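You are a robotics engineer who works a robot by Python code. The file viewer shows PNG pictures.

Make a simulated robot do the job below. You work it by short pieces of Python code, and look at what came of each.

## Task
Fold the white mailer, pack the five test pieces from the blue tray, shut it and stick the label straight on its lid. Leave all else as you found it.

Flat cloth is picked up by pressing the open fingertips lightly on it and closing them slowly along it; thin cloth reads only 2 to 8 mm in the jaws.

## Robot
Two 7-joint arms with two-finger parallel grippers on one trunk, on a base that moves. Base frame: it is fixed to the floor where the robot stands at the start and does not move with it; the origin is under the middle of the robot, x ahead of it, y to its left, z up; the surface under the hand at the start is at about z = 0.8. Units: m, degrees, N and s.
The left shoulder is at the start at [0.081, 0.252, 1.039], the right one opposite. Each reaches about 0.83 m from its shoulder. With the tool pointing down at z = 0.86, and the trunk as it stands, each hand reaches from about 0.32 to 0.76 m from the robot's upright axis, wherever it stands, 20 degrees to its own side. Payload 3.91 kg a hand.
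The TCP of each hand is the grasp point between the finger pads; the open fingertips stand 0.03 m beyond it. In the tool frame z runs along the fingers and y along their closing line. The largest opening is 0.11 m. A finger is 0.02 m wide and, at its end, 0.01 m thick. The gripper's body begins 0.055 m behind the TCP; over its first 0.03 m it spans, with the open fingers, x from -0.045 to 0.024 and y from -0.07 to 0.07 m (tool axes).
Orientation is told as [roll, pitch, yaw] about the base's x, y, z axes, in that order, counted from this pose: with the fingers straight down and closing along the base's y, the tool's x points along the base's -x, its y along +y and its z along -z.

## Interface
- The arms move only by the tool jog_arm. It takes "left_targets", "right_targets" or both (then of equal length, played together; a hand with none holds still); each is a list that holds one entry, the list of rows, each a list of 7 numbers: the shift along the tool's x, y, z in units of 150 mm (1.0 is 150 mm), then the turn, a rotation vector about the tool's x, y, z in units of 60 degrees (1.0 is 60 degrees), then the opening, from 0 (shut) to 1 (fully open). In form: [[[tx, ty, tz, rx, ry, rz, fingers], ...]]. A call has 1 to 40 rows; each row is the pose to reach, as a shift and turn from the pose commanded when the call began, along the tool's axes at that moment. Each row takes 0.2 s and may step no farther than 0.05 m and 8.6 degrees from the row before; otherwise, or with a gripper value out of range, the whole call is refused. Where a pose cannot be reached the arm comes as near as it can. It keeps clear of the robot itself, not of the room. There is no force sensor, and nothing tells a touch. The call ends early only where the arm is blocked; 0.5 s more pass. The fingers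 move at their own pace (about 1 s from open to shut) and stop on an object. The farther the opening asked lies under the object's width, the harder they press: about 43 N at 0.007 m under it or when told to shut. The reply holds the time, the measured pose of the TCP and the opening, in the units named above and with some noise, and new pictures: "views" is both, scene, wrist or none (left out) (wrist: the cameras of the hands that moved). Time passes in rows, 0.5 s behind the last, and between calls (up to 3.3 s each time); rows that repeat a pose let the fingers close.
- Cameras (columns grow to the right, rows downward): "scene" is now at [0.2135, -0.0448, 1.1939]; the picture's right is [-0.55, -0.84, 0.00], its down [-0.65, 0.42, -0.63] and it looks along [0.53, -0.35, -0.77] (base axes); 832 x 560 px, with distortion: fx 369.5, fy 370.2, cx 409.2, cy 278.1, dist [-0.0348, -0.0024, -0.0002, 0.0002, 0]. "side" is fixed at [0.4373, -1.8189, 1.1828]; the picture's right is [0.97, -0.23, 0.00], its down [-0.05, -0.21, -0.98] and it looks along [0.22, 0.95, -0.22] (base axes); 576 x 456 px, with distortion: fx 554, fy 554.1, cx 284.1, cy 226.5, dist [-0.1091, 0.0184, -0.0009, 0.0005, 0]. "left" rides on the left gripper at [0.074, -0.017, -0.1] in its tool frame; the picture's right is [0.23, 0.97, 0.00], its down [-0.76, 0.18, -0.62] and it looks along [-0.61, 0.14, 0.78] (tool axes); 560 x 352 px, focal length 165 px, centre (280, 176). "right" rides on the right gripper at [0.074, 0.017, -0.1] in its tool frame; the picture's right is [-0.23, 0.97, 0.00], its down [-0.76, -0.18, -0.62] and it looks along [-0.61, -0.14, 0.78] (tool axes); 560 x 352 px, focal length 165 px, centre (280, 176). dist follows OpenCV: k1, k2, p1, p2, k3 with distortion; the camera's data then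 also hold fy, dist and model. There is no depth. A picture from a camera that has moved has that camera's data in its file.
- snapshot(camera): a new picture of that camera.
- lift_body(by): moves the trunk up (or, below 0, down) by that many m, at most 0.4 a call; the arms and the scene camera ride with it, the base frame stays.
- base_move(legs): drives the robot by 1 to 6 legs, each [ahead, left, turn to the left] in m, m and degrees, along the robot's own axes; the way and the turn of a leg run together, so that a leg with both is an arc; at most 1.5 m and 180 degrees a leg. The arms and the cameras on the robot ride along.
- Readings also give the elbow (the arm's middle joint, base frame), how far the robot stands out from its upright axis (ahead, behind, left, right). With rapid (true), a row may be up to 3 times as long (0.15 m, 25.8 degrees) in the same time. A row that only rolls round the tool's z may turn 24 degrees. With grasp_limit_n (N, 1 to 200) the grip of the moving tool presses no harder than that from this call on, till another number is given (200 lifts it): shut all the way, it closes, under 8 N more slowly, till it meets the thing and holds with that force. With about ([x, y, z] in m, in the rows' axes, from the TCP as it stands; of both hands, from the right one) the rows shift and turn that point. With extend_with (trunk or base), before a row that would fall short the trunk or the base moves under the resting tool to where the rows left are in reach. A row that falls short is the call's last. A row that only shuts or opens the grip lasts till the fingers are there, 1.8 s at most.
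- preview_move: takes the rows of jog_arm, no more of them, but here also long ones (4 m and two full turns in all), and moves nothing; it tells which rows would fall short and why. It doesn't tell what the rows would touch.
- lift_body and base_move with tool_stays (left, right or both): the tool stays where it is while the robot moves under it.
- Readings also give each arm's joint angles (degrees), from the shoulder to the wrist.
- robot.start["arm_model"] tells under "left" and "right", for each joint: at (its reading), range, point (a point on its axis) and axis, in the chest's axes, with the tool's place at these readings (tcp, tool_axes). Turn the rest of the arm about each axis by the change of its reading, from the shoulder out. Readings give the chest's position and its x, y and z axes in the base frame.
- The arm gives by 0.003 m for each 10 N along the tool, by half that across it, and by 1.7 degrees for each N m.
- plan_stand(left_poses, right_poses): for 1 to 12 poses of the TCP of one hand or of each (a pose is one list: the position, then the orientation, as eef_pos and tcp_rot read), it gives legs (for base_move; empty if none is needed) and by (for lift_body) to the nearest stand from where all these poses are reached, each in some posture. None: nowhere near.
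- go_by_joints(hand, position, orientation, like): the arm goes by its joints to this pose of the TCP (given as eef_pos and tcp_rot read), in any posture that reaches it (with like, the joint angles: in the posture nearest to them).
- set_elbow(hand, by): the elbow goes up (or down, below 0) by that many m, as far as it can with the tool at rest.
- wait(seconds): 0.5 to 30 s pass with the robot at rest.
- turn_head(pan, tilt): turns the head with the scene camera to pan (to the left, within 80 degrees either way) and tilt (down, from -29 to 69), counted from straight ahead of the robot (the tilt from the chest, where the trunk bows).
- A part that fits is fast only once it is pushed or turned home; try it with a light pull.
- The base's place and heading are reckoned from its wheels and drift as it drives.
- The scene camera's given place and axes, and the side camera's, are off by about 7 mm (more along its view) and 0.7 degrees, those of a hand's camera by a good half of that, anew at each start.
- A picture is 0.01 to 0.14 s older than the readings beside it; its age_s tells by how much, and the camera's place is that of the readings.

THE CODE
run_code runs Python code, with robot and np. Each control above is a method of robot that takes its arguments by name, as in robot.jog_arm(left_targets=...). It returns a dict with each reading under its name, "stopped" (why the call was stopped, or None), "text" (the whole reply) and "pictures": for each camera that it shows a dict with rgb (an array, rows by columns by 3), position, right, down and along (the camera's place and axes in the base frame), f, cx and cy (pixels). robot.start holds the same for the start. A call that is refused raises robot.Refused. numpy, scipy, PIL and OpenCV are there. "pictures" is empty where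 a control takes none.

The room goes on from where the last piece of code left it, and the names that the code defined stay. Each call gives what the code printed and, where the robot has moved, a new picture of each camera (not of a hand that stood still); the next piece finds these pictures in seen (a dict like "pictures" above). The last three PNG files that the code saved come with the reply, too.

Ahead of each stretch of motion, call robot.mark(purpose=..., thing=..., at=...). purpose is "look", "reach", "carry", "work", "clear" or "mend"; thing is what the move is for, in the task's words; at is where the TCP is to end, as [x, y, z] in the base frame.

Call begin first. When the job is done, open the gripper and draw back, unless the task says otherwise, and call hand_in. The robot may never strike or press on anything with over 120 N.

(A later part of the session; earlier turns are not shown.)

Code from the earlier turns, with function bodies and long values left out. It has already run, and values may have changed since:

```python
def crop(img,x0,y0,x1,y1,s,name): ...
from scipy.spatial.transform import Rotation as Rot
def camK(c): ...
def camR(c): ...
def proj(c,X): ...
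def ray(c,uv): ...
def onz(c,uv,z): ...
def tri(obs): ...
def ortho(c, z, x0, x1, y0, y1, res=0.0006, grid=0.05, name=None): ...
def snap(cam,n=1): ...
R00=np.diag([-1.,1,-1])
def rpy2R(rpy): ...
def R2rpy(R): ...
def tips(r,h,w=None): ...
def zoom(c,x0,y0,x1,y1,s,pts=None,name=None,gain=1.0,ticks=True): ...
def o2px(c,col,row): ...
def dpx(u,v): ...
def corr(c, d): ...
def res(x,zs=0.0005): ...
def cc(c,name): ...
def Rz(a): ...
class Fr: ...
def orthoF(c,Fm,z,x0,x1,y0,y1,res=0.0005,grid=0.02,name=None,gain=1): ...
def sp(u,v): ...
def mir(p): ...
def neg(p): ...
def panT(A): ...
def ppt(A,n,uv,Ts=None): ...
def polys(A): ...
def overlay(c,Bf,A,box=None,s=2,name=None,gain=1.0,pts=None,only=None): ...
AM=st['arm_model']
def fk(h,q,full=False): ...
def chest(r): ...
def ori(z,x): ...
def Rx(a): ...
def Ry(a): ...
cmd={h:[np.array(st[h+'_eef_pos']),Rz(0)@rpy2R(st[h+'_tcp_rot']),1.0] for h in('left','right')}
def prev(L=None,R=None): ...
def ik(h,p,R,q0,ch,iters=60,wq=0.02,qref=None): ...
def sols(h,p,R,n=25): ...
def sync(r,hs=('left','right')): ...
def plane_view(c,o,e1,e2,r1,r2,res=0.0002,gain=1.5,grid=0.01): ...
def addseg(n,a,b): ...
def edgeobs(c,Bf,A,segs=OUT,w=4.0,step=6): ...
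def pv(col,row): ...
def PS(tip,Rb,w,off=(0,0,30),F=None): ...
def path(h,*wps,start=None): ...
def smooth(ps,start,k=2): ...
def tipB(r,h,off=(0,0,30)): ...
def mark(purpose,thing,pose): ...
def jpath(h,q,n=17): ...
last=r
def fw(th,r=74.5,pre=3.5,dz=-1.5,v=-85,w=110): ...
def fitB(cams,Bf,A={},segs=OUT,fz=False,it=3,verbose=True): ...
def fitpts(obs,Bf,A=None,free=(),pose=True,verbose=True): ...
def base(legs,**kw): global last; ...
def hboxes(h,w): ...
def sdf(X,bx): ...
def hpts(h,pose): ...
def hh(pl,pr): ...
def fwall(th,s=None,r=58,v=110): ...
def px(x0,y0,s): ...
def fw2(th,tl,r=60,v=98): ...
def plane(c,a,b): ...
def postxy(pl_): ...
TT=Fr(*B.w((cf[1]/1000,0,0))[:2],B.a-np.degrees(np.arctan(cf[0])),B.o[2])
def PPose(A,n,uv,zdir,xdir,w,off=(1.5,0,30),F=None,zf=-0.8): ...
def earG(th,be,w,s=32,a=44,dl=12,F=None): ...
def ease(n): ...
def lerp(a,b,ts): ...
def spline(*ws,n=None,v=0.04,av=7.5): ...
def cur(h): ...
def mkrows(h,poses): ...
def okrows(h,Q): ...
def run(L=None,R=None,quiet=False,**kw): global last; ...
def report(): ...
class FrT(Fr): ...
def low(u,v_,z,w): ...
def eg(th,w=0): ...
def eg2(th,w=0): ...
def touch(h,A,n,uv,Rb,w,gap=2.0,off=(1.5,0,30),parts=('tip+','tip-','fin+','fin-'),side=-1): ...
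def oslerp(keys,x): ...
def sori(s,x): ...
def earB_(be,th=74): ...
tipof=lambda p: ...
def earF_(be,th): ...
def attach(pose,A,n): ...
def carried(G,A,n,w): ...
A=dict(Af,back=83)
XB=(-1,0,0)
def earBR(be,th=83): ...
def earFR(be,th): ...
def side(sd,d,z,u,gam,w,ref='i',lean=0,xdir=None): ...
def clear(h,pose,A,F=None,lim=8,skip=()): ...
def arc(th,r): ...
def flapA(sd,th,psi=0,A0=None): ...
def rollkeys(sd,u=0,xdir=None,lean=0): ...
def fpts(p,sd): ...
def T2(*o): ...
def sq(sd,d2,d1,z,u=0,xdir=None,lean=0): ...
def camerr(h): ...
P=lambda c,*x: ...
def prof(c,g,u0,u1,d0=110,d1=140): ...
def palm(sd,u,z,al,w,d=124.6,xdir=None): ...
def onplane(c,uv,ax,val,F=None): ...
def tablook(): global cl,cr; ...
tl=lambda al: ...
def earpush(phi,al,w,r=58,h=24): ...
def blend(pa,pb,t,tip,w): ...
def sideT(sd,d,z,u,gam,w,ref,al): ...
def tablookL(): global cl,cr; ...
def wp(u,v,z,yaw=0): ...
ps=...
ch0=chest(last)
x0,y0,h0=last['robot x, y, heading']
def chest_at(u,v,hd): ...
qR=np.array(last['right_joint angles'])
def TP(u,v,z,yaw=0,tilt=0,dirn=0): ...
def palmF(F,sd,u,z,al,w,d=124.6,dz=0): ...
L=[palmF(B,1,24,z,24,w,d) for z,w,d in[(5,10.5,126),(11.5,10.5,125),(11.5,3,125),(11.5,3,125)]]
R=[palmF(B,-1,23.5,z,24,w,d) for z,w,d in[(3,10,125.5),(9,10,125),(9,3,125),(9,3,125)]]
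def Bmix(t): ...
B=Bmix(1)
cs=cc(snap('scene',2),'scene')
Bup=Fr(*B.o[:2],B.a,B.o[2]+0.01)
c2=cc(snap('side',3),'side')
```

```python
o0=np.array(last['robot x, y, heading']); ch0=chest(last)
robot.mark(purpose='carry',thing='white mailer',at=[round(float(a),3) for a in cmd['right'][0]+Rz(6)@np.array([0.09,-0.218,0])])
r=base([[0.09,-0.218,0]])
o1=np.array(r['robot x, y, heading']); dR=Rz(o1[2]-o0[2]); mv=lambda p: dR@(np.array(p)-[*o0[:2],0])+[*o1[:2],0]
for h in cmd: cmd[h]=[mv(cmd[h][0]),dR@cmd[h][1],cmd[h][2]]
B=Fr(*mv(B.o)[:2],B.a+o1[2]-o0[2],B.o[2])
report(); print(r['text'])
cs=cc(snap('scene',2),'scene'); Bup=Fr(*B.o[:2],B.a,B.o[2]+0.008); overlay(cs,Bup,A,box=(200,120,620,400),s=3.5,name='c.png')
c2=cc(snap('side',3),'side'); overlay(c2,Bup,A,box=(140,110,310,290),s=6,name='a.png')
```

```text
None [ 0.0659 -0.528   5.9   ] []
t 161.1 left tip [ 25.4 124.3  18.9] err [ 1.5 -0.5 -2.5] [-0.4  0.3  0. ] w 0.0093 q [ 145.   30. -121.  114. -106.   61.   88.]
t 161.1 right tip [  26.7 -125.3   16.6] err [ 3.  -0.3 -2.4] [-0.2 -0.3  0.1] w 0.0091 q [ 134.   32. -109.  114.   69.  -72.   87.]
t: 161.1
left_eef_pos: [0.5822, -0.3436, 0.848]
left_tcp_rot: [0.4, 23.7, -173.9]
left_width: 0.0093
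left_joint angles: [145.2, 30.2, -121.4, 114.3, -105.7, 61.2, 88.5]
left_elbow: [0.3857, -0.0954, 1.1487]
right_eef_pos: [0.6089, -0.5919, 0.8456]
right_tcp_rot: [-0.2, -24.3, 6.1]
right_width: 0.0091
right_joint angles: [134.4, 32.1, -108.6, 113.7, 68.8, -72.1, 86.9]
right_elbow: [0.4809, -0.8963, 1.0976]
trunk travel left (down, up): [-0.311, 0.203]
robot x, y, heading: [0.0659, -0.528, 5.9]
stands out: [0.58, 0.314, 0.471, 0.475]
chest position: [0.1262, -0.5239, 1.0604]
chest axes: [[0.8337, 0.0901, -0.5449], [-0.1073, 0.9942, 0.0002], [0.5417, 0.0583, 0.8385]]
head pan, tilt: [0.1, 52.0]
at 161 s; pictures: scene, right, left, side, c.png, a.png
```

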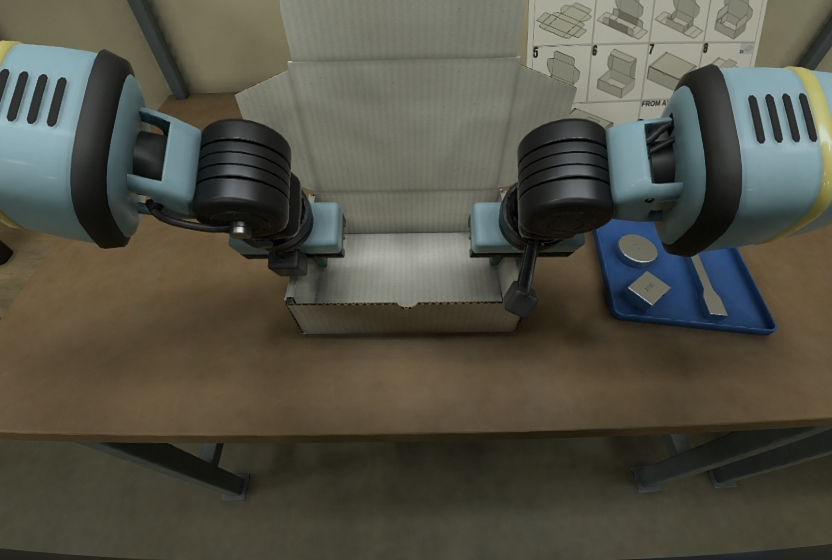

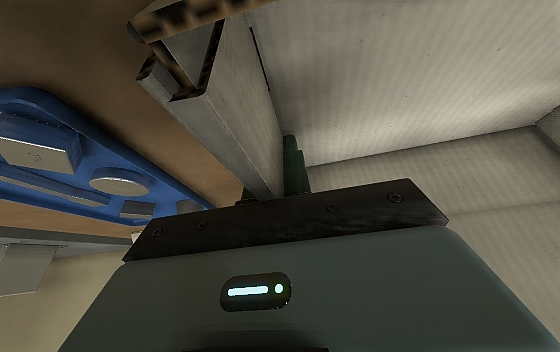

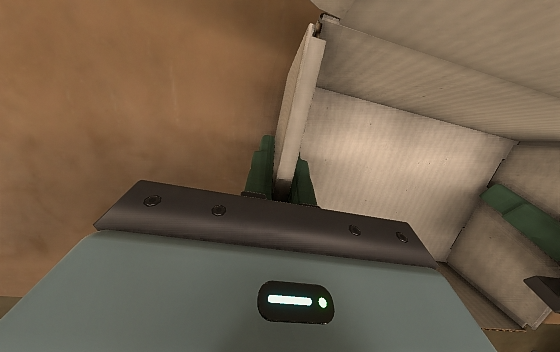

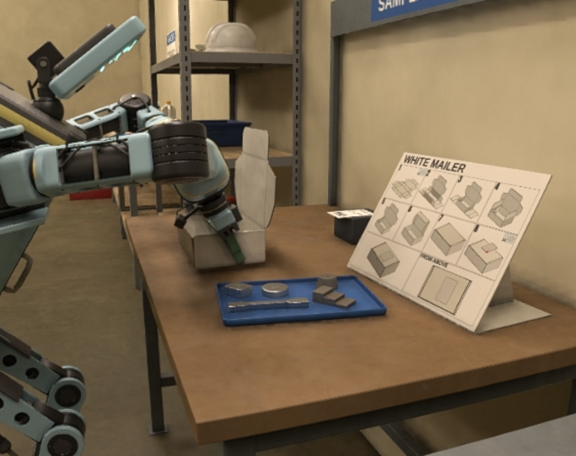

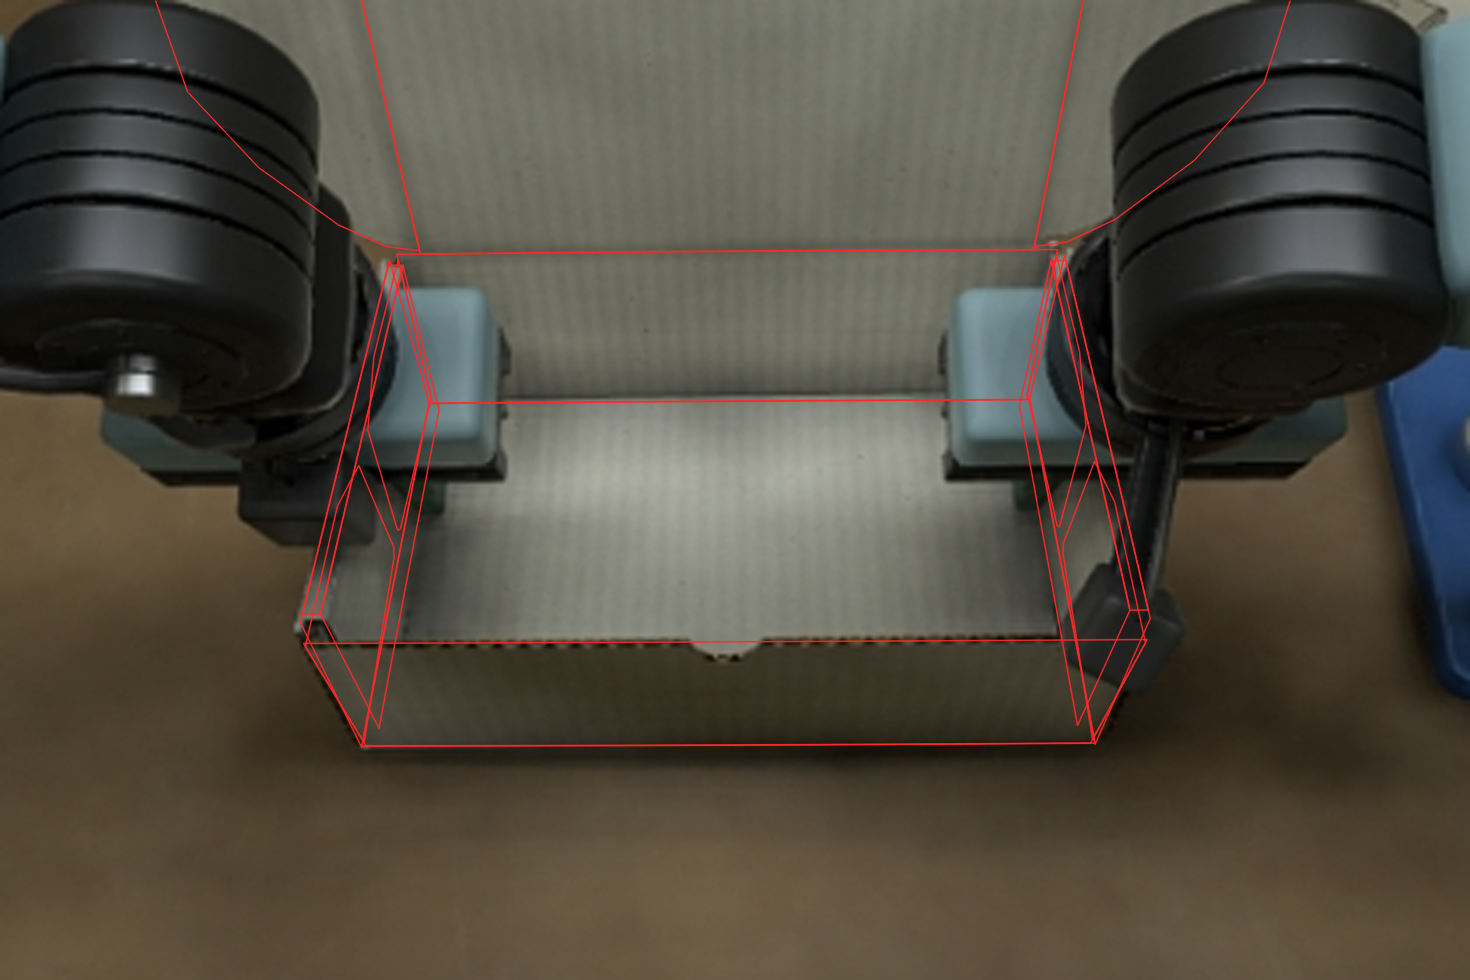

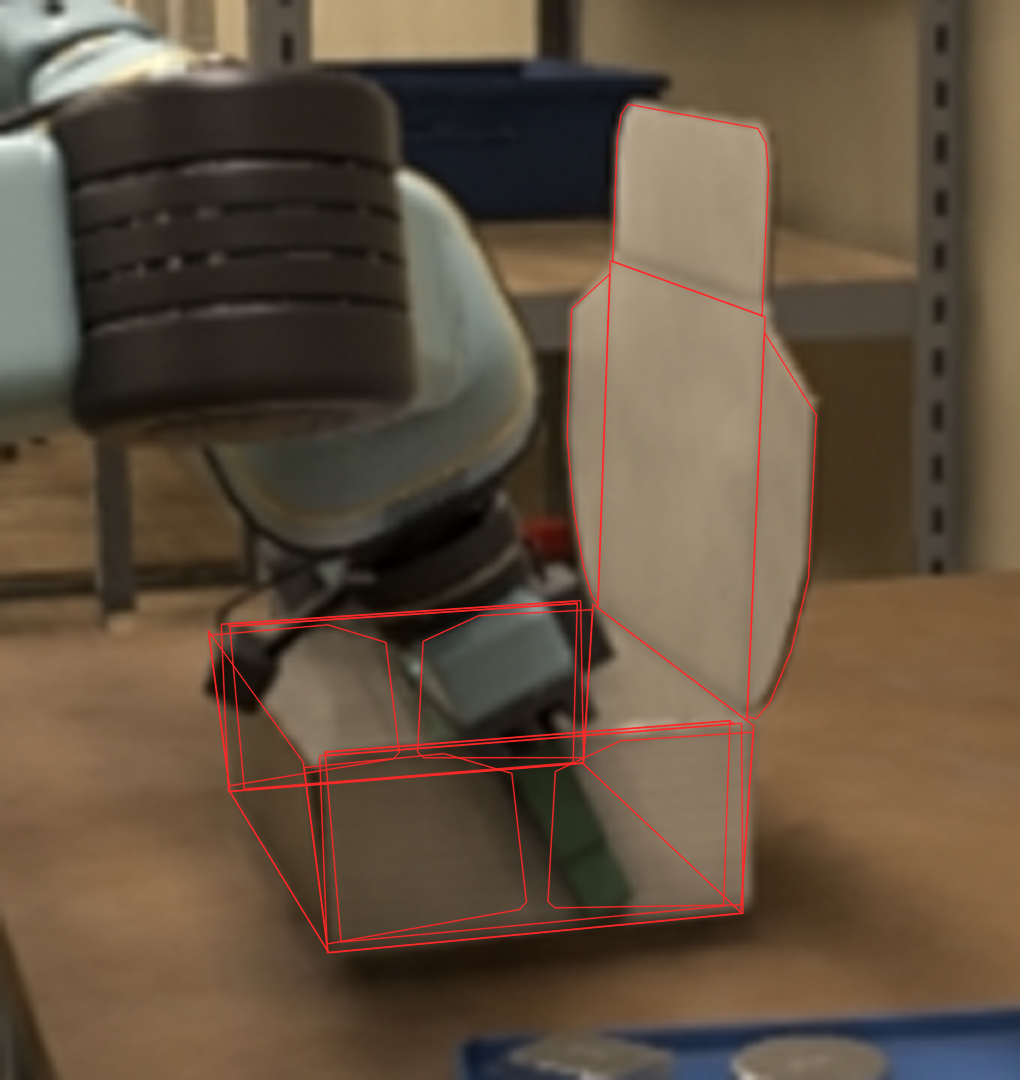

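```python
L=[palmF(B,1,24,11.5,24,w,125,dz) for dz,w in[(6,3),(2,3),(0,3),(0,14),(2,24),(5,32)]]
R=[palmF(B,-1,23.5,9,24,w,125,dz) for dz,w in[(6,3),(2,3),(0,3),(0,14),(2,24),(5,32)]]
mark('carry','white mailer',R[2]); r=run(L=L,R=R)
cl=cc(snap('left',6),'left'); zoom(cl,420,110,540,275,8,name='a.png',gain=1.5)
cr=cc(snap('right',6),'right'); zoom(cr,0,0,560,220,3,name='b.png',gain=1.3)
cs=cc(snap('scene',4),'scene'); overlay(cs,B,A,box=(260,160,560,360),s=5,name='c.png')
```

```text
t 163.6 left tip [ 23.9 125.   15.3] err [ 0.1  0.  -1.1] [-0.1  0.4  0.2] w 0.0322 q [ 145.   30. -121.  115. -107.   62.   89.]
t 163.6 right tip [  24.7 -125.2   14.4] err [ 1.1 -0.2  0.4] [-0.  -0.2 -0.1] w 0.0321 q [ 134.   32. -108.  114.   68.  -72.   87.]
at 164 s; pictures: scene, right, left, side, a.png, b.png, c.png
```

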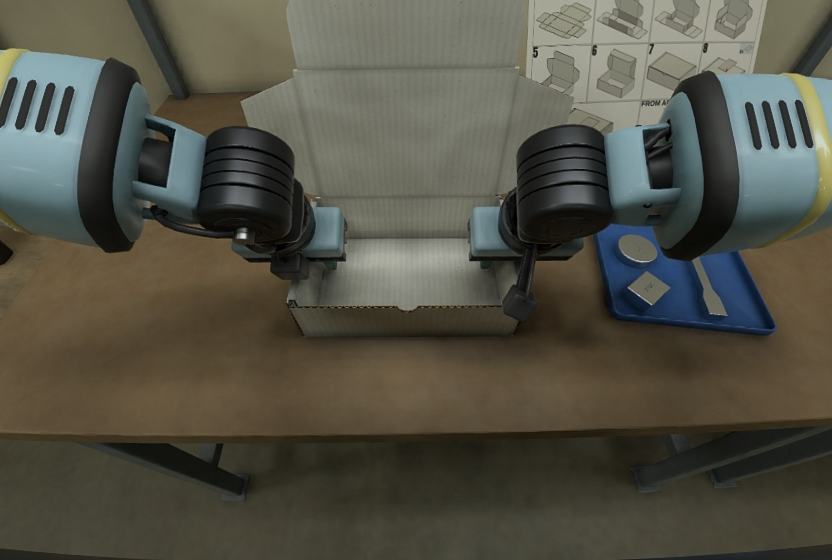

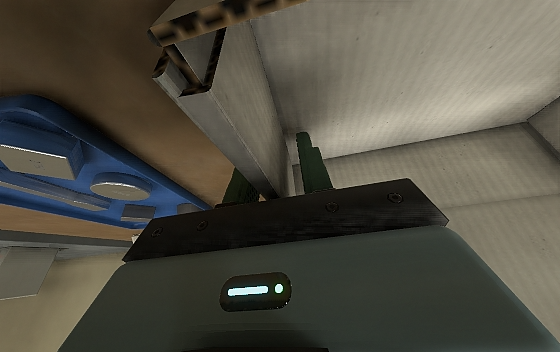

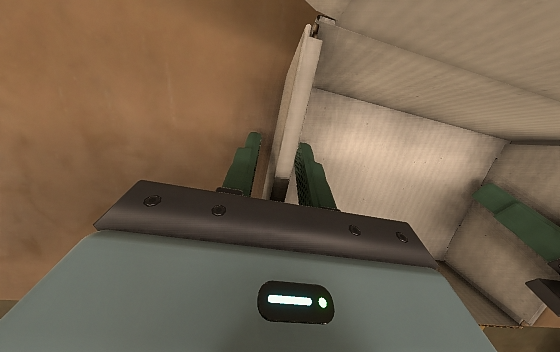

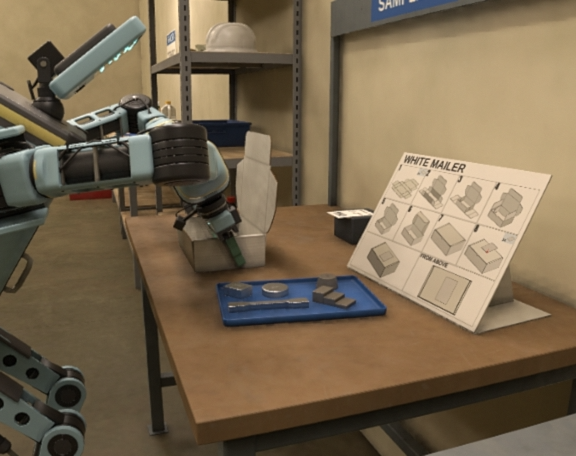

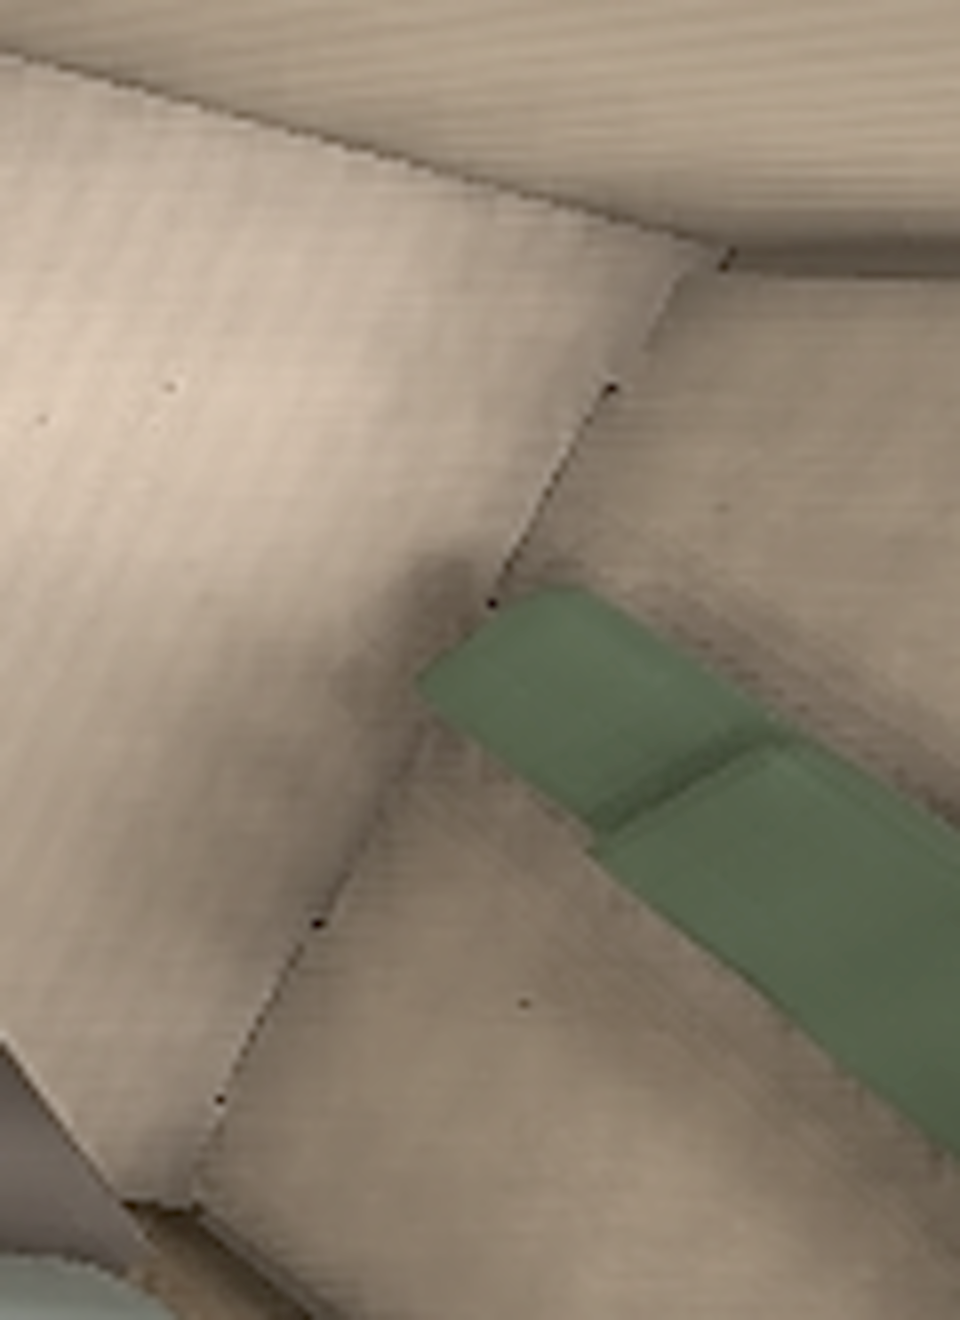

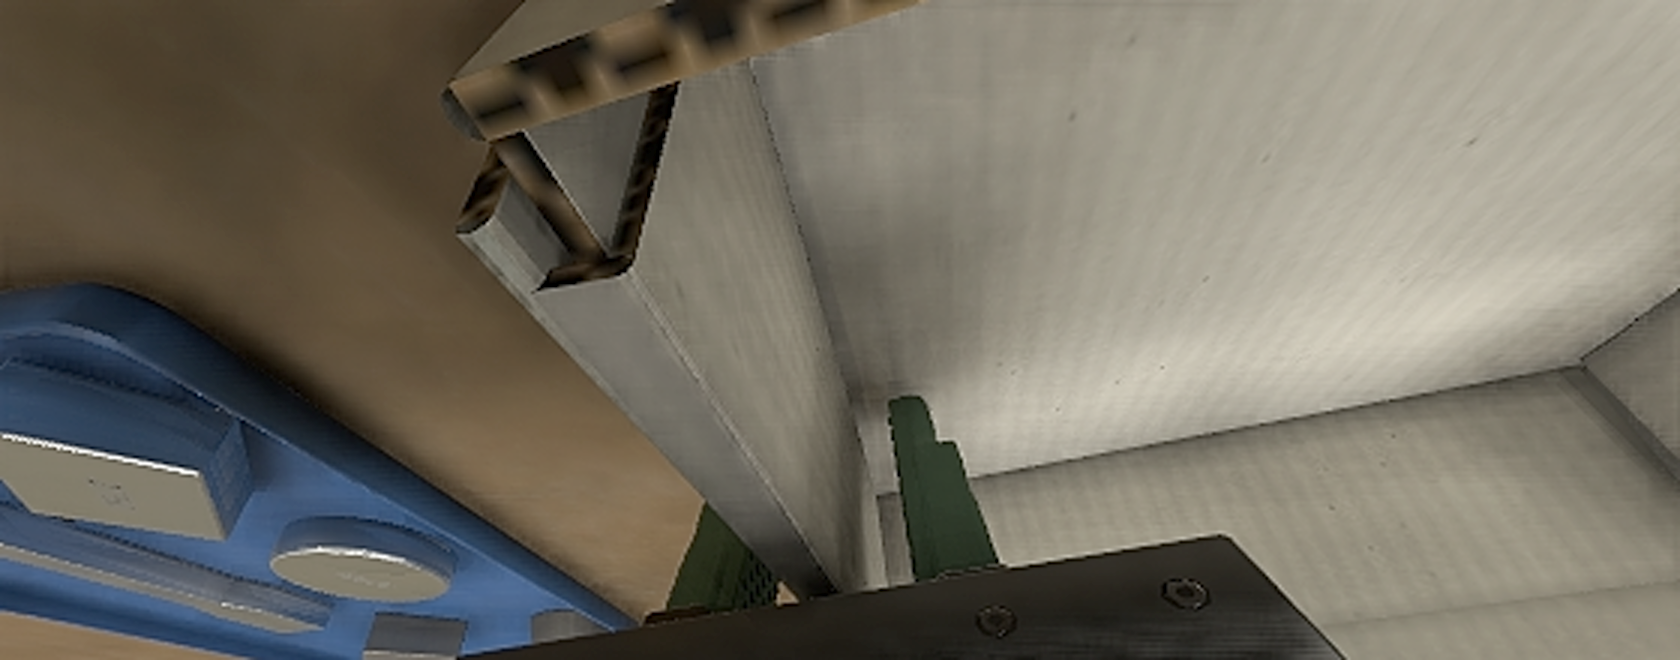

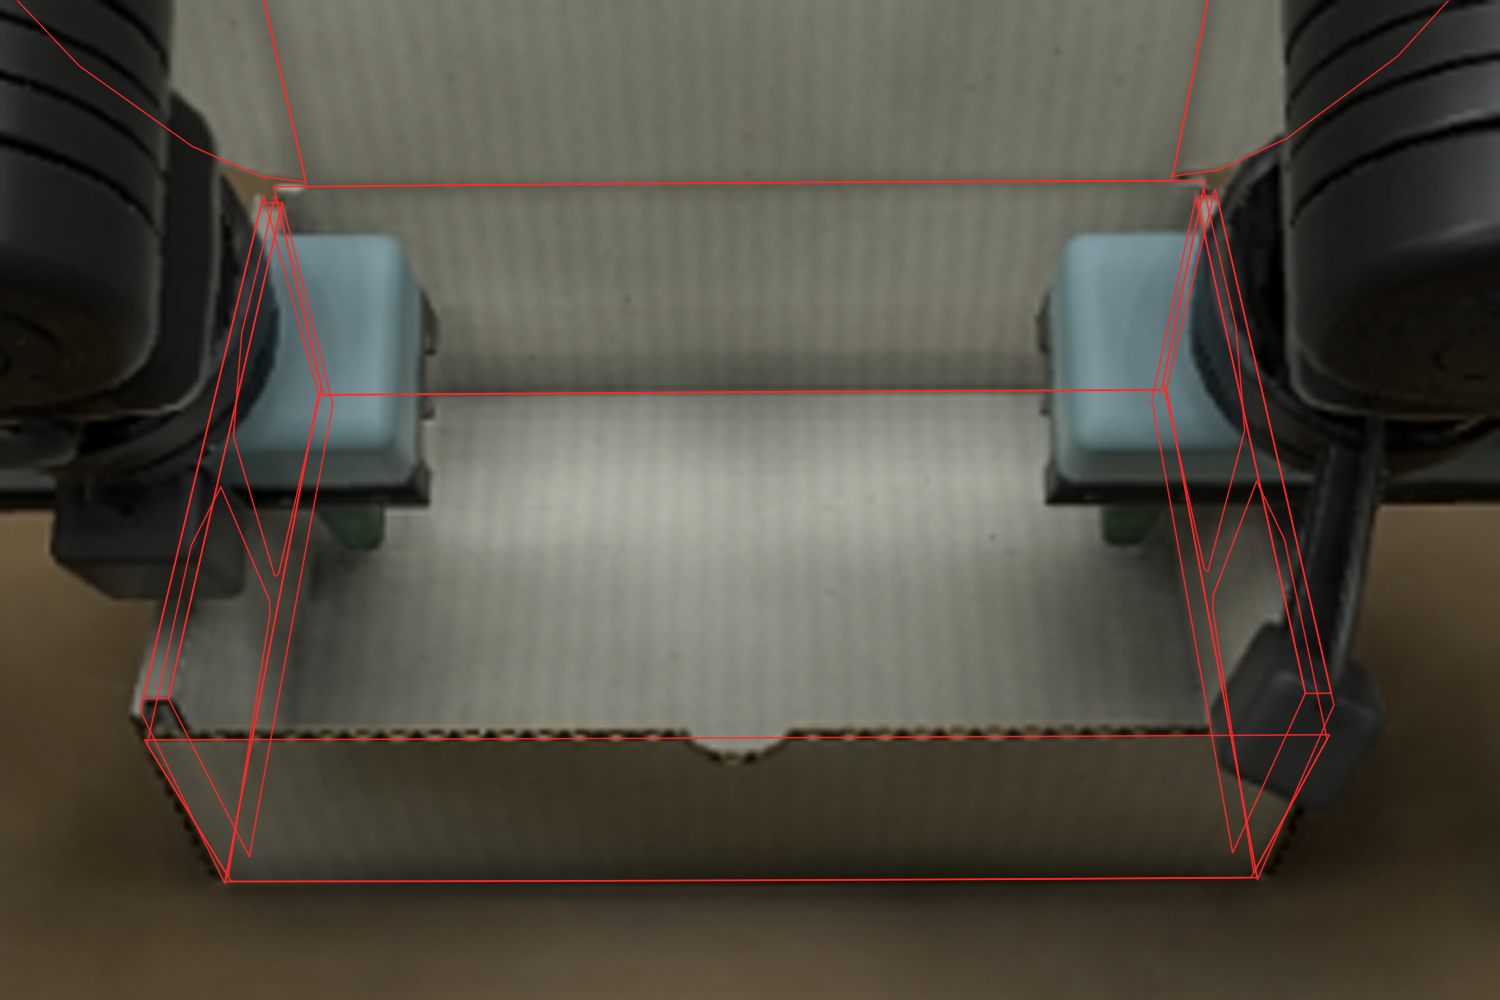

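```python
cs=cc(snap('scene',8),'scene'); c2=cc(snap('side',8),'side'); cr=cc(snap('right',6),'right')
zoom(cs,590,220,790,345,8,name='a.png',gain=1.3)
zoom(c2,210,265,390,335,9,name='b.png',gain=1.3)
zoom(cr,0,90,220,240,7,name='c.png',gain=1.5)
```

```text
at 164 s; pictures: a.png, b.png, c.png
```

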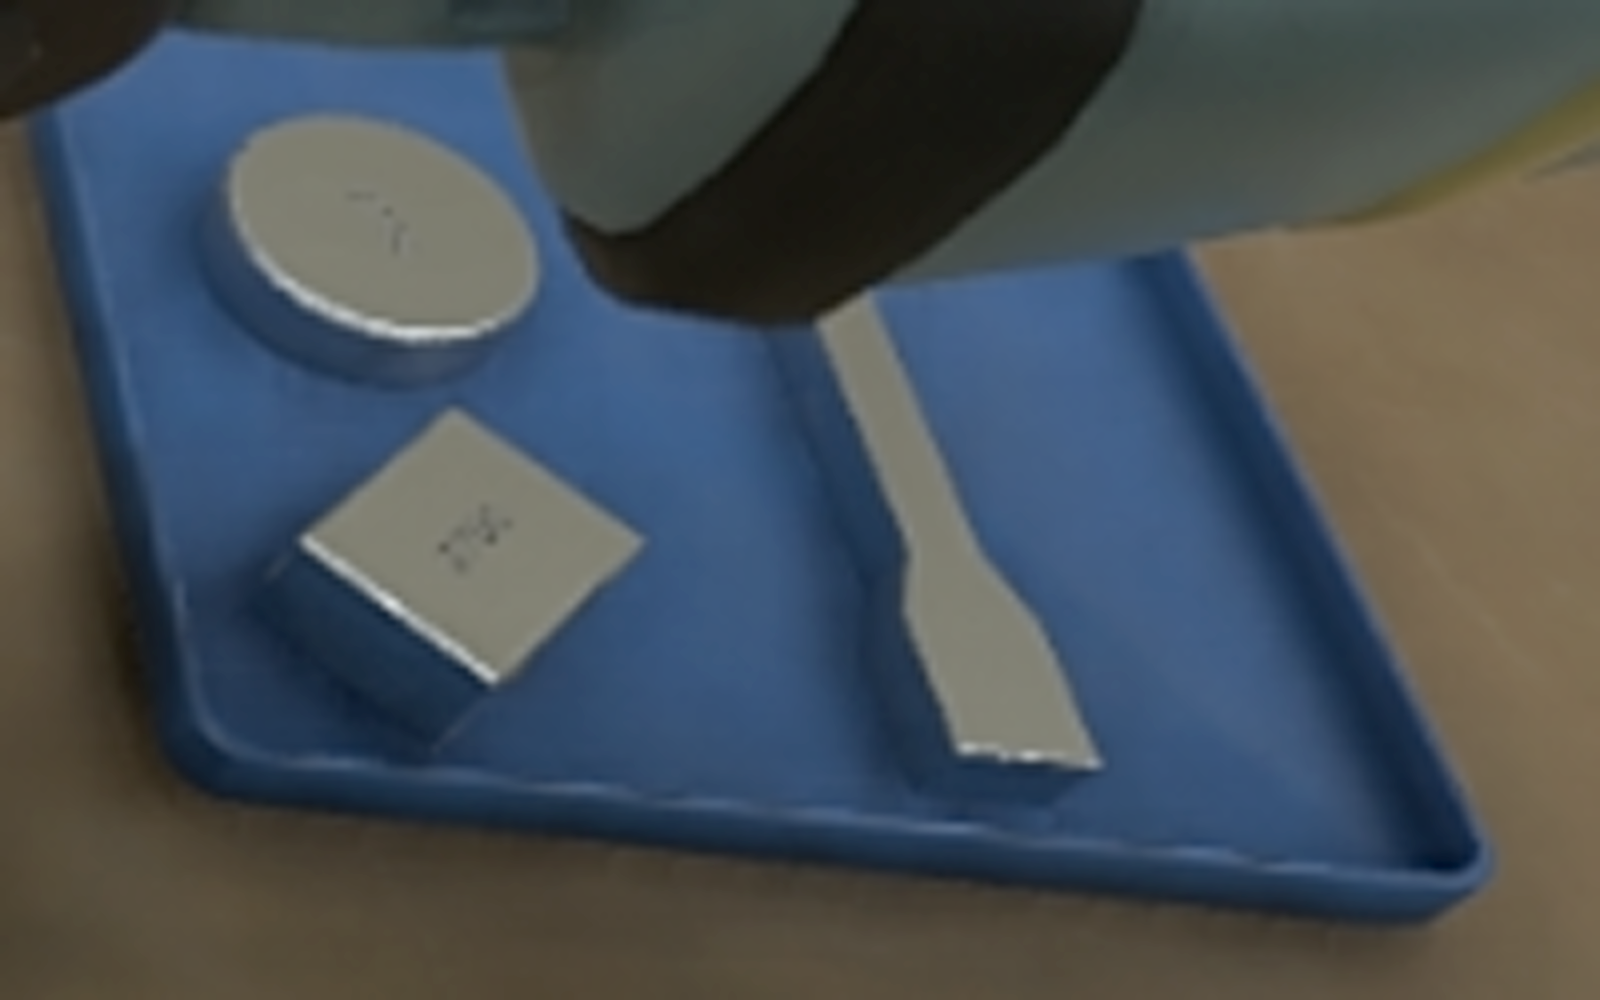

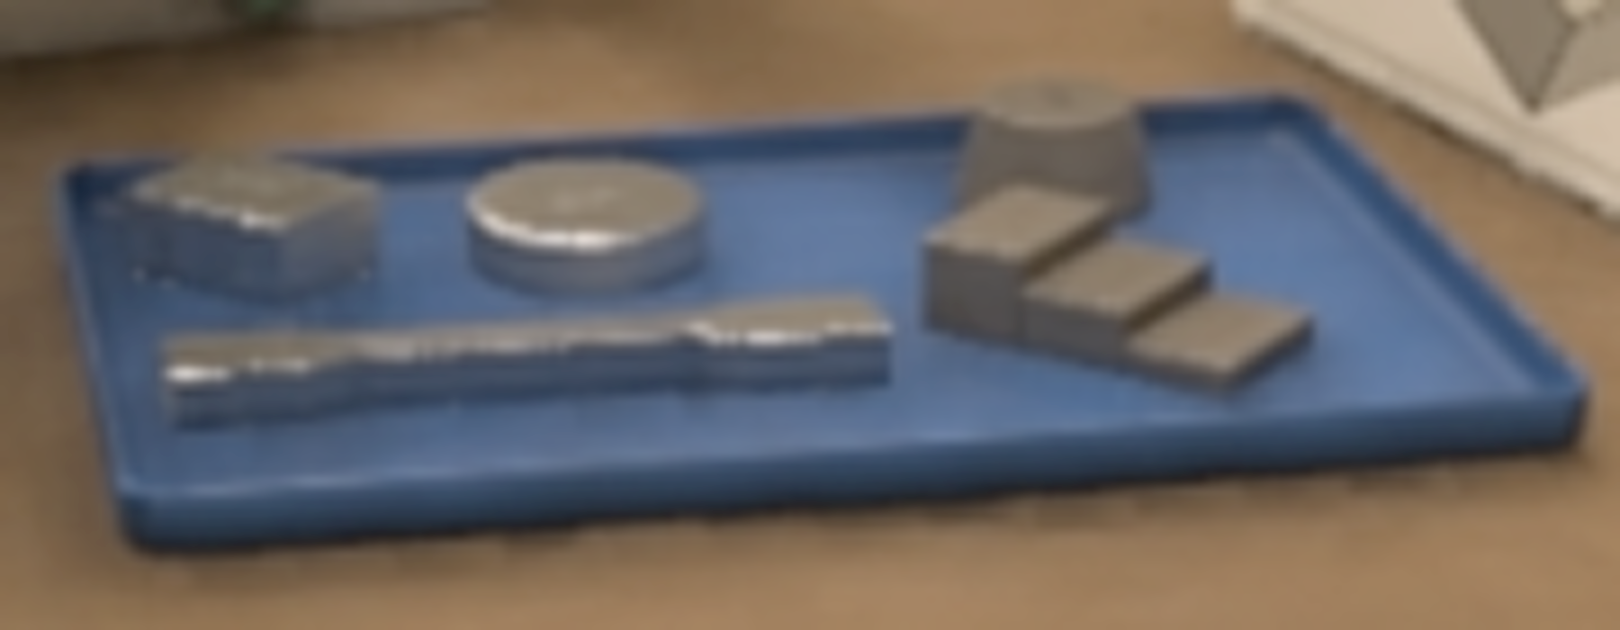

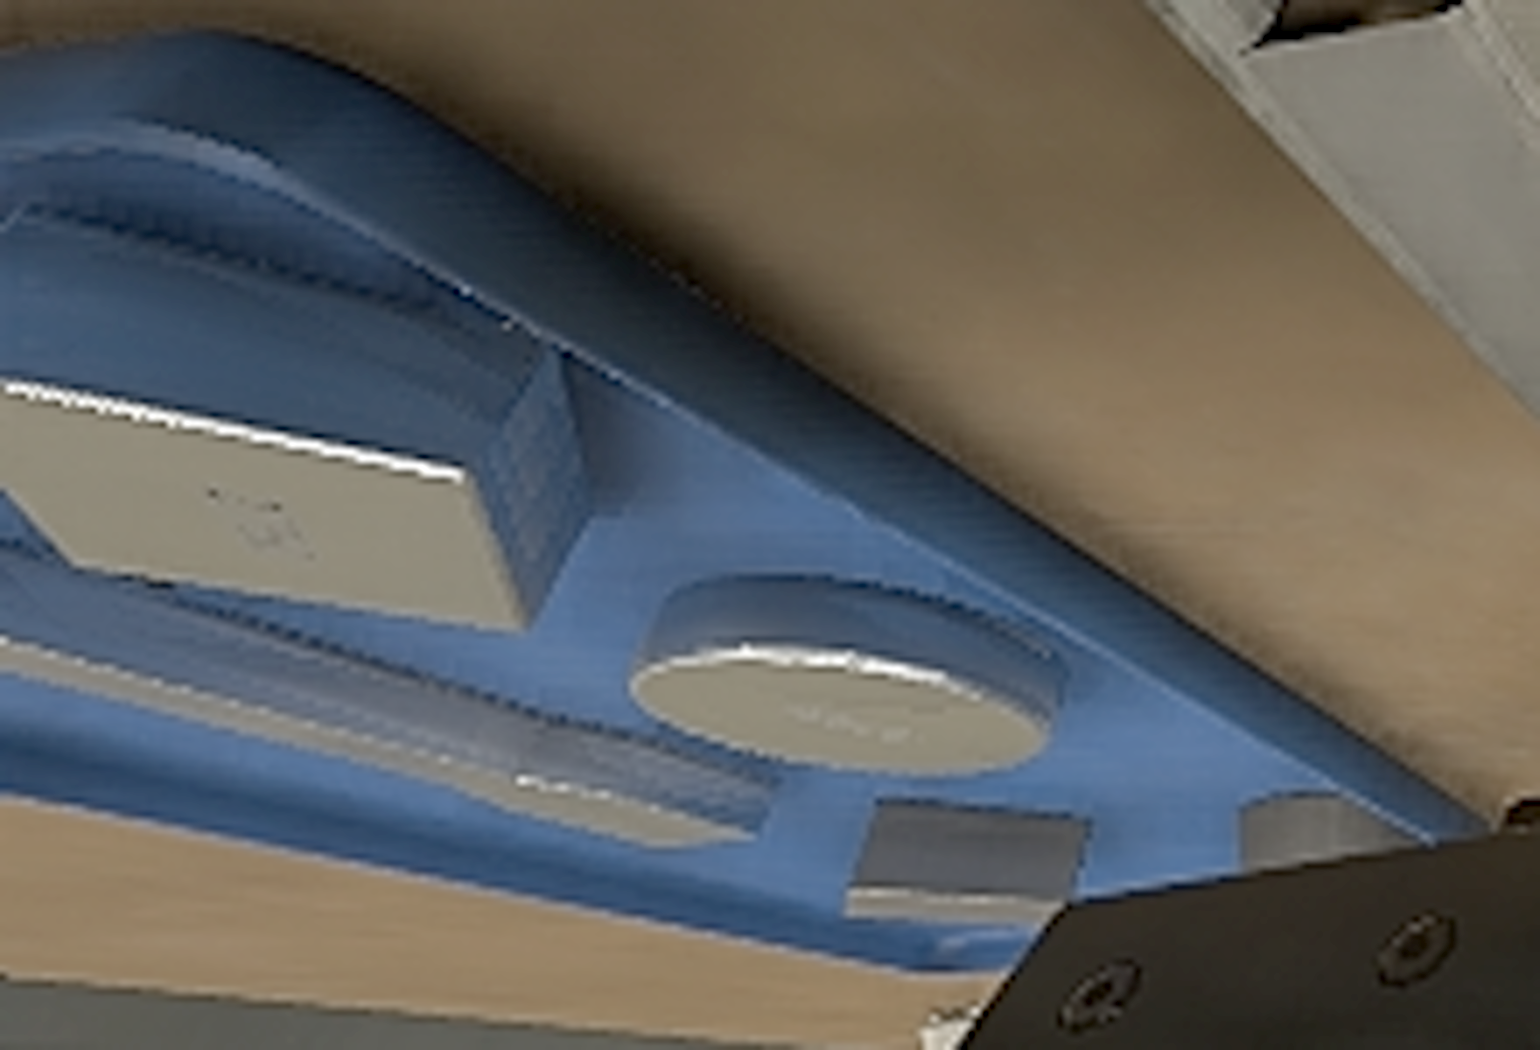

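```python
ps_=px(590,220,8); pd_=px(210,265,9); pr_=px(0,90,7)
def T3(*o):
    X,e=tri(list(o)); return (B.l(X)*1000).round(1),np.round(np.array(e)*1000,1)
print('blk L',T3((cs,ps_(300,541)),(cr,pr_(465,478))),T3((cs,ps_(300,541)),(c2,pd_(235,152))))
print('blk far',T3((cs,ps_(455,406)),(cr,pr_(527,630))),T3((cs,ps_(455,406)),(c2,pd_(381,189))))
print('blk R',T3((cs,ps_(646,541)),(cr,pr_(75,568))),T3((cs,ps_(646,541)),(c2,pd_(278,229))))
print('blk near',T3((cs,ps_(497,686)),(c2,pd_(128,196))))
print('blk near bottom',T3((cs,ps_(432,750)),(cr,pr_(22,208))))
print('disc',T3((cs,ps_(383,228)),(cr,pr_(842,712))),T3((cs,ps_(383,228)),(c2,pd_(586,201))))
print('bar nearR',T3((cs,ps_(1103,768)),(c2,pd_(168,378))),'nearL',T3((cs,ps_(957,752)),(c2,pd_(163,340))))
print('bar farL',T3((cr,pr_(757,835)),(c2,pd_(868,293))))
print('step top near R',T3((cr,pr_(848,888)),(c2,pd_(925,245))),'bottom',T3((cr,pr_(877,801)),(c2,pd_(925,325))))
print('tray corner FR',T3((cs,ps_(1490,870)),(c2,pd_(125,492))))
```

```text
blk L (array([ -23.2, -281.6,   20.3]), array([1.7, 1.7])) (array([ -24.3, -281.5,   20.2]), array([0.7, 0.7]))
blk far (array([   4.5, -318.4,   19.2]), array([1.3, 1.3])) (array([   0.9, -316.4,   20.9]), array([0.5, 0.5]))
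blk R (array([ -23.1, -339.3,   19.6]), array([1.7, 1.7])) (array([ -27.6, -336.4,   21.7]), array([0.7, 0.7]))
blk near (array([ -53.2, -302.3,   20.3]), array([0.1, 0.1]))
blk near bottom (array([ -50.2, -303.3,    0.5]), array([1.8, 1.8]))
disc (array([  48.6, -325.6,   13.3]), array([0.8, 0.8])) (array([  45.7, -323.9,   15.3]), array([0.1, 0.1]))
bar nearR (array([ -66.5, -397.4,   14.9]), array([0.7, 0.7])) nearL (array([ -62.7, -375.6,   14.5]), array([0.4, 0.4]))
bar farL (array([  86.4, -393.4,   14.1]), array([1., 1.]))
step top near R (array([ 102. , -387.5,   21.7]), array([1.7, 1.7])) bottom (array([ 102. , -387.6,    2.9]), array([1.1, 1.1]))
tray corner FR (array([ -86.7, -450.5,   14.5]), array([1.9, 1.9]))
at 164 s; pictures: none, as the robot has not moved
```

```python
oz=lambda c,uv,z: onplane(c,uv,2,z).round(1)
for z in(21.7,23): print('top step',z,[oz(c2,pd_(*q),z) for q in[(925,245),(1020,186),(1113,203),(1022,262)]])
print('base line',[oz(c2,pd_(*q),1.8) for q in[(925,325),(1022,347),(1126,368),(1222,390),(1312,338)]])
print('low step',[oz(c2,pd_(*q),8) for q in[(1130,350),(1222,371),(1312,318),(1215,296)]])
print('step right cam bottom',oz(cr,pr_(877,801),1.8),oz(cr,pr_(1090,820),1.8))
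print('cone top',[oz(c2,pd_(1057,101),z) for z in(24,26,28)],(B.l(np.array([0.774,-0.773,0.824]))*1000).round(1))
print('cone base near edge, right cam',[oz(cr,pr_(*q),1.8) for q in[(1242,812),(1270,797),(1320,793)]])
print('disc rim',[oz(cs,ps_(*q),14.5) for q in[(226,190),(330,113),(541,262),(430,340)]])
print('bar',[oz(cs,ps_(*q),14.5) for q in[(957,752),(1103,768),(903,612),(1043,625),(908,545),(982,545),(817,320),(872,292)]])
print('block',[oz(cs,ps_(*q),20.3) for q in[(300,541),(455,406),(646,541),(497,686)]])
print('rim top',[oz(cs,ps_(*q),13) for q in[(62,115),(180,610),(215,735),(310,760),(900,820),(1440,875)]])
```

```text
top step 21.7 [array([  99.6, -391.4,   21.7]), array([ 133.6, -362.8,   21.7]), array([ 148.5, -379.8,   21.7]), array([ 115.1, -407.8,   21.7])]
top step 23 [array([  98.3, -394.7,   23. ]), array([ 132.2, -366.2,   23. ]), array([ 146.9, -383.2,   23. ]), array([ 113.7, -411.1,   23. ])]
base line [array([ 101.6, -387.2,    1.8]), array([ 116.2, -406.1,    1.8]), array([ 132.1, -424.6,    1.8]), array([ 145.9, -442.7,    1.8]), array([ 176.9, -421.6,    1.8])]
low step [array([ 130.5, -430. ,    8. ]), array([ 143.5, -447.2,    8. ]), array([ 174.8, -425.5,    8. ]), array([ 160.9, -406.5,    8. ])]
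step right cam bottom [ 106.3 -392.8    1.8] [ 136.  -366.7    1.8]
cone top [array([ 162.3, -316.7,   24. ]), array([ 159.8, -322.3,   26. ]), array([ 157.4, -327.9,   28. ])] [ 160.  -322.4   22.4]
cone base near edge, right cam [array([ 146.6, -333.5,    1.8]), array([ 140.4, -320.5,    1.8]), array([ 143. , -309. ,    1.8])]
disc rim [array([  55.8, -299.5,   14.5]), array([  74.6, -325.4,   14.5]), array([  38.6, -350. ,   14.5]), array([  21. , -323.2,   14.5])]
bar [array([ -62.3, -375.8,   14.5]), array([ -65.5, -398.1,   14.5]), array([ -35.9, -379.8,   14.5]), array([ -38.7, -402.1,   14.5]), array([ -22.7, -387. ,   14.5]), array([ -22.8, -399.7,   14.5]), array([  25.2, -394. ,   14.5]), array([  31.6, -407. ,   14.5])]
block [array([ -25.2, -281.1,   20.3]), array([   2.1, -317.2,   20.3]), array([ -25.7, -338. ,   20.3]), array([ -53. , -302.4,   20.3])]
rim top [array([  75.7, -276.6,   13. ]), array([ -33.4, -261.9,   13. ]), array([ -56.9, -259.7,   13. ]), array([ -61.6, -273.1,   13. ]), array([ -73.4, -362.1,   13. ]), array([ -84.4, -444.4,   13. ])]
at 164 s; pictures: none, as the robot has not moved
```

```python
A.update(front=86,back=85.5,lid=1.0)
def wingpose(sd,A_,w,back=0,s=112,t=40,a=15,F=None):
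    R_,t_=panT(A_)['wL' if sd>0 else 'wR']; ar=np.radians(a)
    es=np.array([1.,0,0]); et=np.array([0,sd,0.]); z=-(np.cos(ar)*es+np.sin(ar)*et); x=np.cos(ar)*et-np.sin(ar)*es
    c=np.array([156.5+s,sd*(116+t),-1.])-z*back
    return PS((R_@c/1000+t_)*1000,R_@ori(z,x),w,off=(1.5,0,30),F=F)
def G(u,v,z,yaw,w,tilt=8): return PS((u,v,z),Rz(yaw)@ori((np.sin(np.radians(tilt)),0,-np.cos(np.radians(tilt))),XB),w,off=(1.5,0,30))
def jointtrace(h,ps,q0=None,show=True):
    q=np.array(q0 if q0 is not None else last[h+'_joint angles'],float); c_=chest(last); out=[]
    for p in ps:
        q,e,pts=ik(h,p[0],p[1],q,c_,iters=40); out.append((q,e))
        if show: print(tipof(p).round(0),q.round(0),'ERR %.3f'%e if e>1e-3 else '')
    return q
preL=wingpose(1,A,30,back=45); pl0=cur('left')
WL=[palmF(B,1,20,95,22,32,126),blend(pl0,preL,0.3,(15,165,165),32),blend(pl0,preL,0.75,(45,195,240),30),preL]
lpark=spline(pl0,*WL,v=0.035,av=7.5); print(len(lpark))
for p in lpark: print(tipof(p).round(0),clear('left',p,A,lim=10))
gb=G(10,-397.3,5.5,-7.7,27,0)
pr0=cur('right')
WR=[palmF(B,-1,20,92,21,32,126),G(12,-250,112,-3,30,10),G(10,-375,75,-7.7,27,1),G(10,-397.3,35,-7.7,27,0),gb]
r1=spline(pr0,*WR,v=0.035,av=7.5); print(len(r1))
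for p in r1: print(tipof(p).round(0),clear('right',p,A,lim=10))
n=max(len(r1),len(lpark)); pad=lambda s,n: list(s)+[s[-1]]*(n-len(s))
print(prev(L=pad(lpark,n),R=pad(r1,n)))
print('left wing sequence')
qq=jointtrace('left',lpark,show=False)
jointtrace('left',[preL,wingpose(1,A,10)]+[wingpose(1,dict(A,wL=w_),0) for w_ in(30,60,93)]+[wingpose(1,dict(A,wL=92,back=88,lid=l_),0) for l_ in(20,40,56)],q0=qq);
```

```text
16
[ 23. 125.  50.] {}
[ 21. 126.  83.] {}
[ 18. 130. 115.] {}
[ 17. 142. 134.] {}
[ 16. 153. 147.] {}
[ 15. 162. 159.] {}
[ 15. 168. 172.] {}
[ 17. 175. 186.] {}
[ 20. 182. 202.] {}
[ 25. 189. 218.] {}
[ 32. 194. 231.] {}
[ 40. 196. 239.] {}
[ 49. 194. 240.] {}
[ 62. 188. 239.] {}
[ 79. 178. 236.] {}
[ 98. 166. 230.] {}
12
[  22. -125.   48.] {}
[  20. -126.   83.] {}
[  18. -148.  103.] {}
[  17. -182.  108.] {}
[  15. -217.  111.] {}
[  13. -251.  112.] {}
[  12. -286.  109.] {}
[  12. -319.  101.] {}
[  12. -352.   89.] {}
[  11. -381.   70.] {}
[  11. -397.   40.] {}
[  11. -398.    6.] {'table/tip+': 7.1, 'table/tip-': 7.1}
every row is in reach
left wing sequence
[ 98. 166. 230.] [144.  26. -94.  59. -62.  99. 127.] 
[ 95. 155. 187.] [140.  27. -94.  65. -64.  94. 130.] 
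[ 76. 150. 188.] [145.  33. -98.  80. -67.  85. 167.] 
[ 61. 136. 189.] [ 170.   13. -147.   90.  -26.   54.  172.] ERR 0.136
[ 56. 115. 189.] [ 170.   -3. -147.  102.    7.   47.  172.] ERR 0.479
[ 13. 116. 170.] [ 170.    2. -147.  135.   18.   26.  172.] ERR 0.664
[-15. 116. 140.] [ 146.   35. -107.  138.   48.  -88.  110.] 
[-29. 116. 110.] [ 121.   34. -103.  144.   12. -107.  106.] ERR 0.006
at 164 s; pictures: scene, side
```

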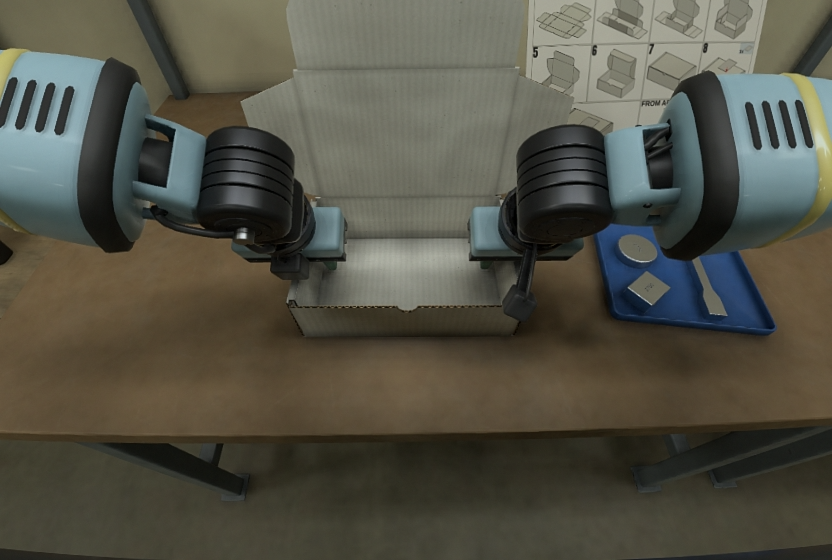

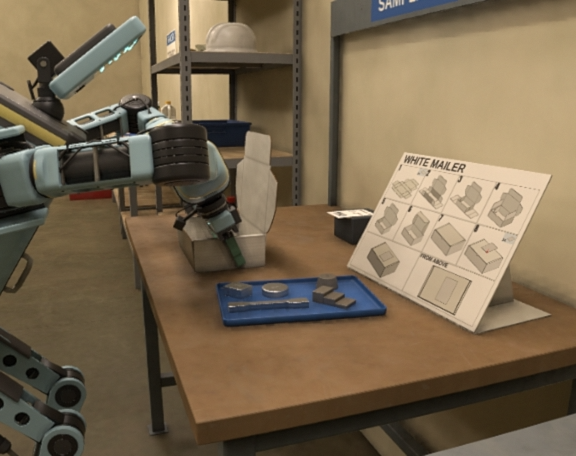

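```python
def wingpose(sd,A_,w,back=0,s=113,t=42,a=8,F=None):
    R_,t_=panT(A_)['wL' if sd>0 else 'wR']; ar=np.radians(a)
    es=np.array([1.,0,0]); et=np.array([0,sd,0.]); z=-(np.cos(ar)*es+np.sin(ar)*et); x=(np.cos(ar)*et-np.sin(ar)*es)*(-1 if sd>0 else 1)
    c=np.array([156.5+s,sd*(116+t),-1.])-z*back
    return PS((R_@c/1000+t_)*1000,R_@ori(z,x),w,off=(1.5,0,30),F=F)
preL=wingpose(1,A,30,back=45)
WL=[palmF(B,1,20,95,22,32,126),blend(pl0,preL,0.15,(12,160,170),32),blend(pl0,preL,0.7,(45,185,243),30),preL]
lpark=spline(pl0,*WL,v=0.035,av=7.5); print(len(lpark))
for p in lpark: print(tipof(p).round(0),clear('left',p,A,lim=14))
qq=jointtrace('left',lpark,show=False)
SEQ=[dict(A,wL=w_,wR=w_) for w_ in(0,30,60,93)]+[dict(A,wL=92,wR=92,back=88,lid=l_) for l_ in(20,40,50,56)]
for sd,h,q0 in((1,'left',qq),(-1,'right',np.array([135,30,-100,80,70,-90,0.]))):
    ps=[wingpose(sd,a_,2.3) for a_ in SEQ]
    jointtrace(h,ps,q0=q0)
    print([{k:v for k,v in clear(h,p,a_,lim=12).items() if not k.startswith('w')} for p,a_ in zip(ps,SEQ)])
print([hh(wingpose(1,a_,2.3),wingpose(-1,a_,2.3)) for a_ in SEQ])
```

```text
16
[ 23. 125.  50.] {'sL/tip+': 11.7, 'sL/fin+': 11.8, 'iL/tip+': 11.7, 'iL/fin+': 11.8}
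[ 21. 126.  82.] {'sL/tip+': 11.6, 'iL/tip+': 11.6}
[ 18. 130. 115.] {}
[ 14. 145. 144.] {}
[ 12. 160. 169.] {}
[ 13. 166. 186.] {}
[ 16. 172. 201.] {}
[ 20. 177. 215.] {}
[ 25. 180. 226.] {}
[ 31. 183. 235.] {}
[ 37. 185. 241.] {}
[ 44. 185. 243.] {}
[ 53. 183. 243.] {}
[ 66. 179. 241.] {}
[ 81. 173. 238.] {}
[ 98. 166. 232.] {}
[ 95. 159. 187.] [141.  25. -93.  63. -69.  98. -49.] 
[ 73. 154. 189.] [141.  29. -92.  76. -72.  95. -12.] 
[ 57. 139. 190.] [142.  29. -91.  83. -75.  95.  24.] 
[ 51. 115. 190.] [143.  25. -92.  83. -76.  96.  61.] 
[  8. 115. 169.] [140.  35. -89. 115. -98.  90.  82.] 
[-20. 115. 137.] [ 136.   37.  -94.  136. -126.   92.  100.] 
[-29. 115. 118.] [ 133.   35. -102.  142. -143.   97.  109.] 
[-33. 115. 106.] [ 133.   33. -109.  144. -153.  101.  114.] ERR 0.002
[{}, {}, {}, {}, {}, {}, {}, {}]
[  95. -157.  188.] [ 137.   23.  -86.   63.  106. -101.  -46.] 
[  75. -152.  189.] [138.  27. -86.  75. 104. -98.  -9.] 
[  60. -137.  190.] [139.  27. -87.  81. 102. -97.  26.] 
[  54. -115.  190.] [141.  23. -89.  81. 101. -99.  63.] 
[  11. -116.  170.] [139.  33. -87. 113.  81. -92.  83.] 
[ -18. -116.  139.] [134.  34. -92. 134.  54. -95. 101.] 
[ -27. -116.  121.] [ 129.   33.  -97.  141.   37. -101.  107.] 
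[ -31. -116.  109.] [ 123.   32.  -99.  143.   24. -106.  107.] 
[{}, {}, {'tuck/block': 11.1}, {'tuck/block': 7.5}, {'tuck/block': 8.0}, {'tuck/block': 8.0}, {'tuck/block': 8.0}, {'tuck/block': 8.0}]
[204.8, 197.7, 157.9, 103.3, 106.2, 106.2, 106.2, 106.2]
at 164 s; pictures: none, as the robot has not moved
```

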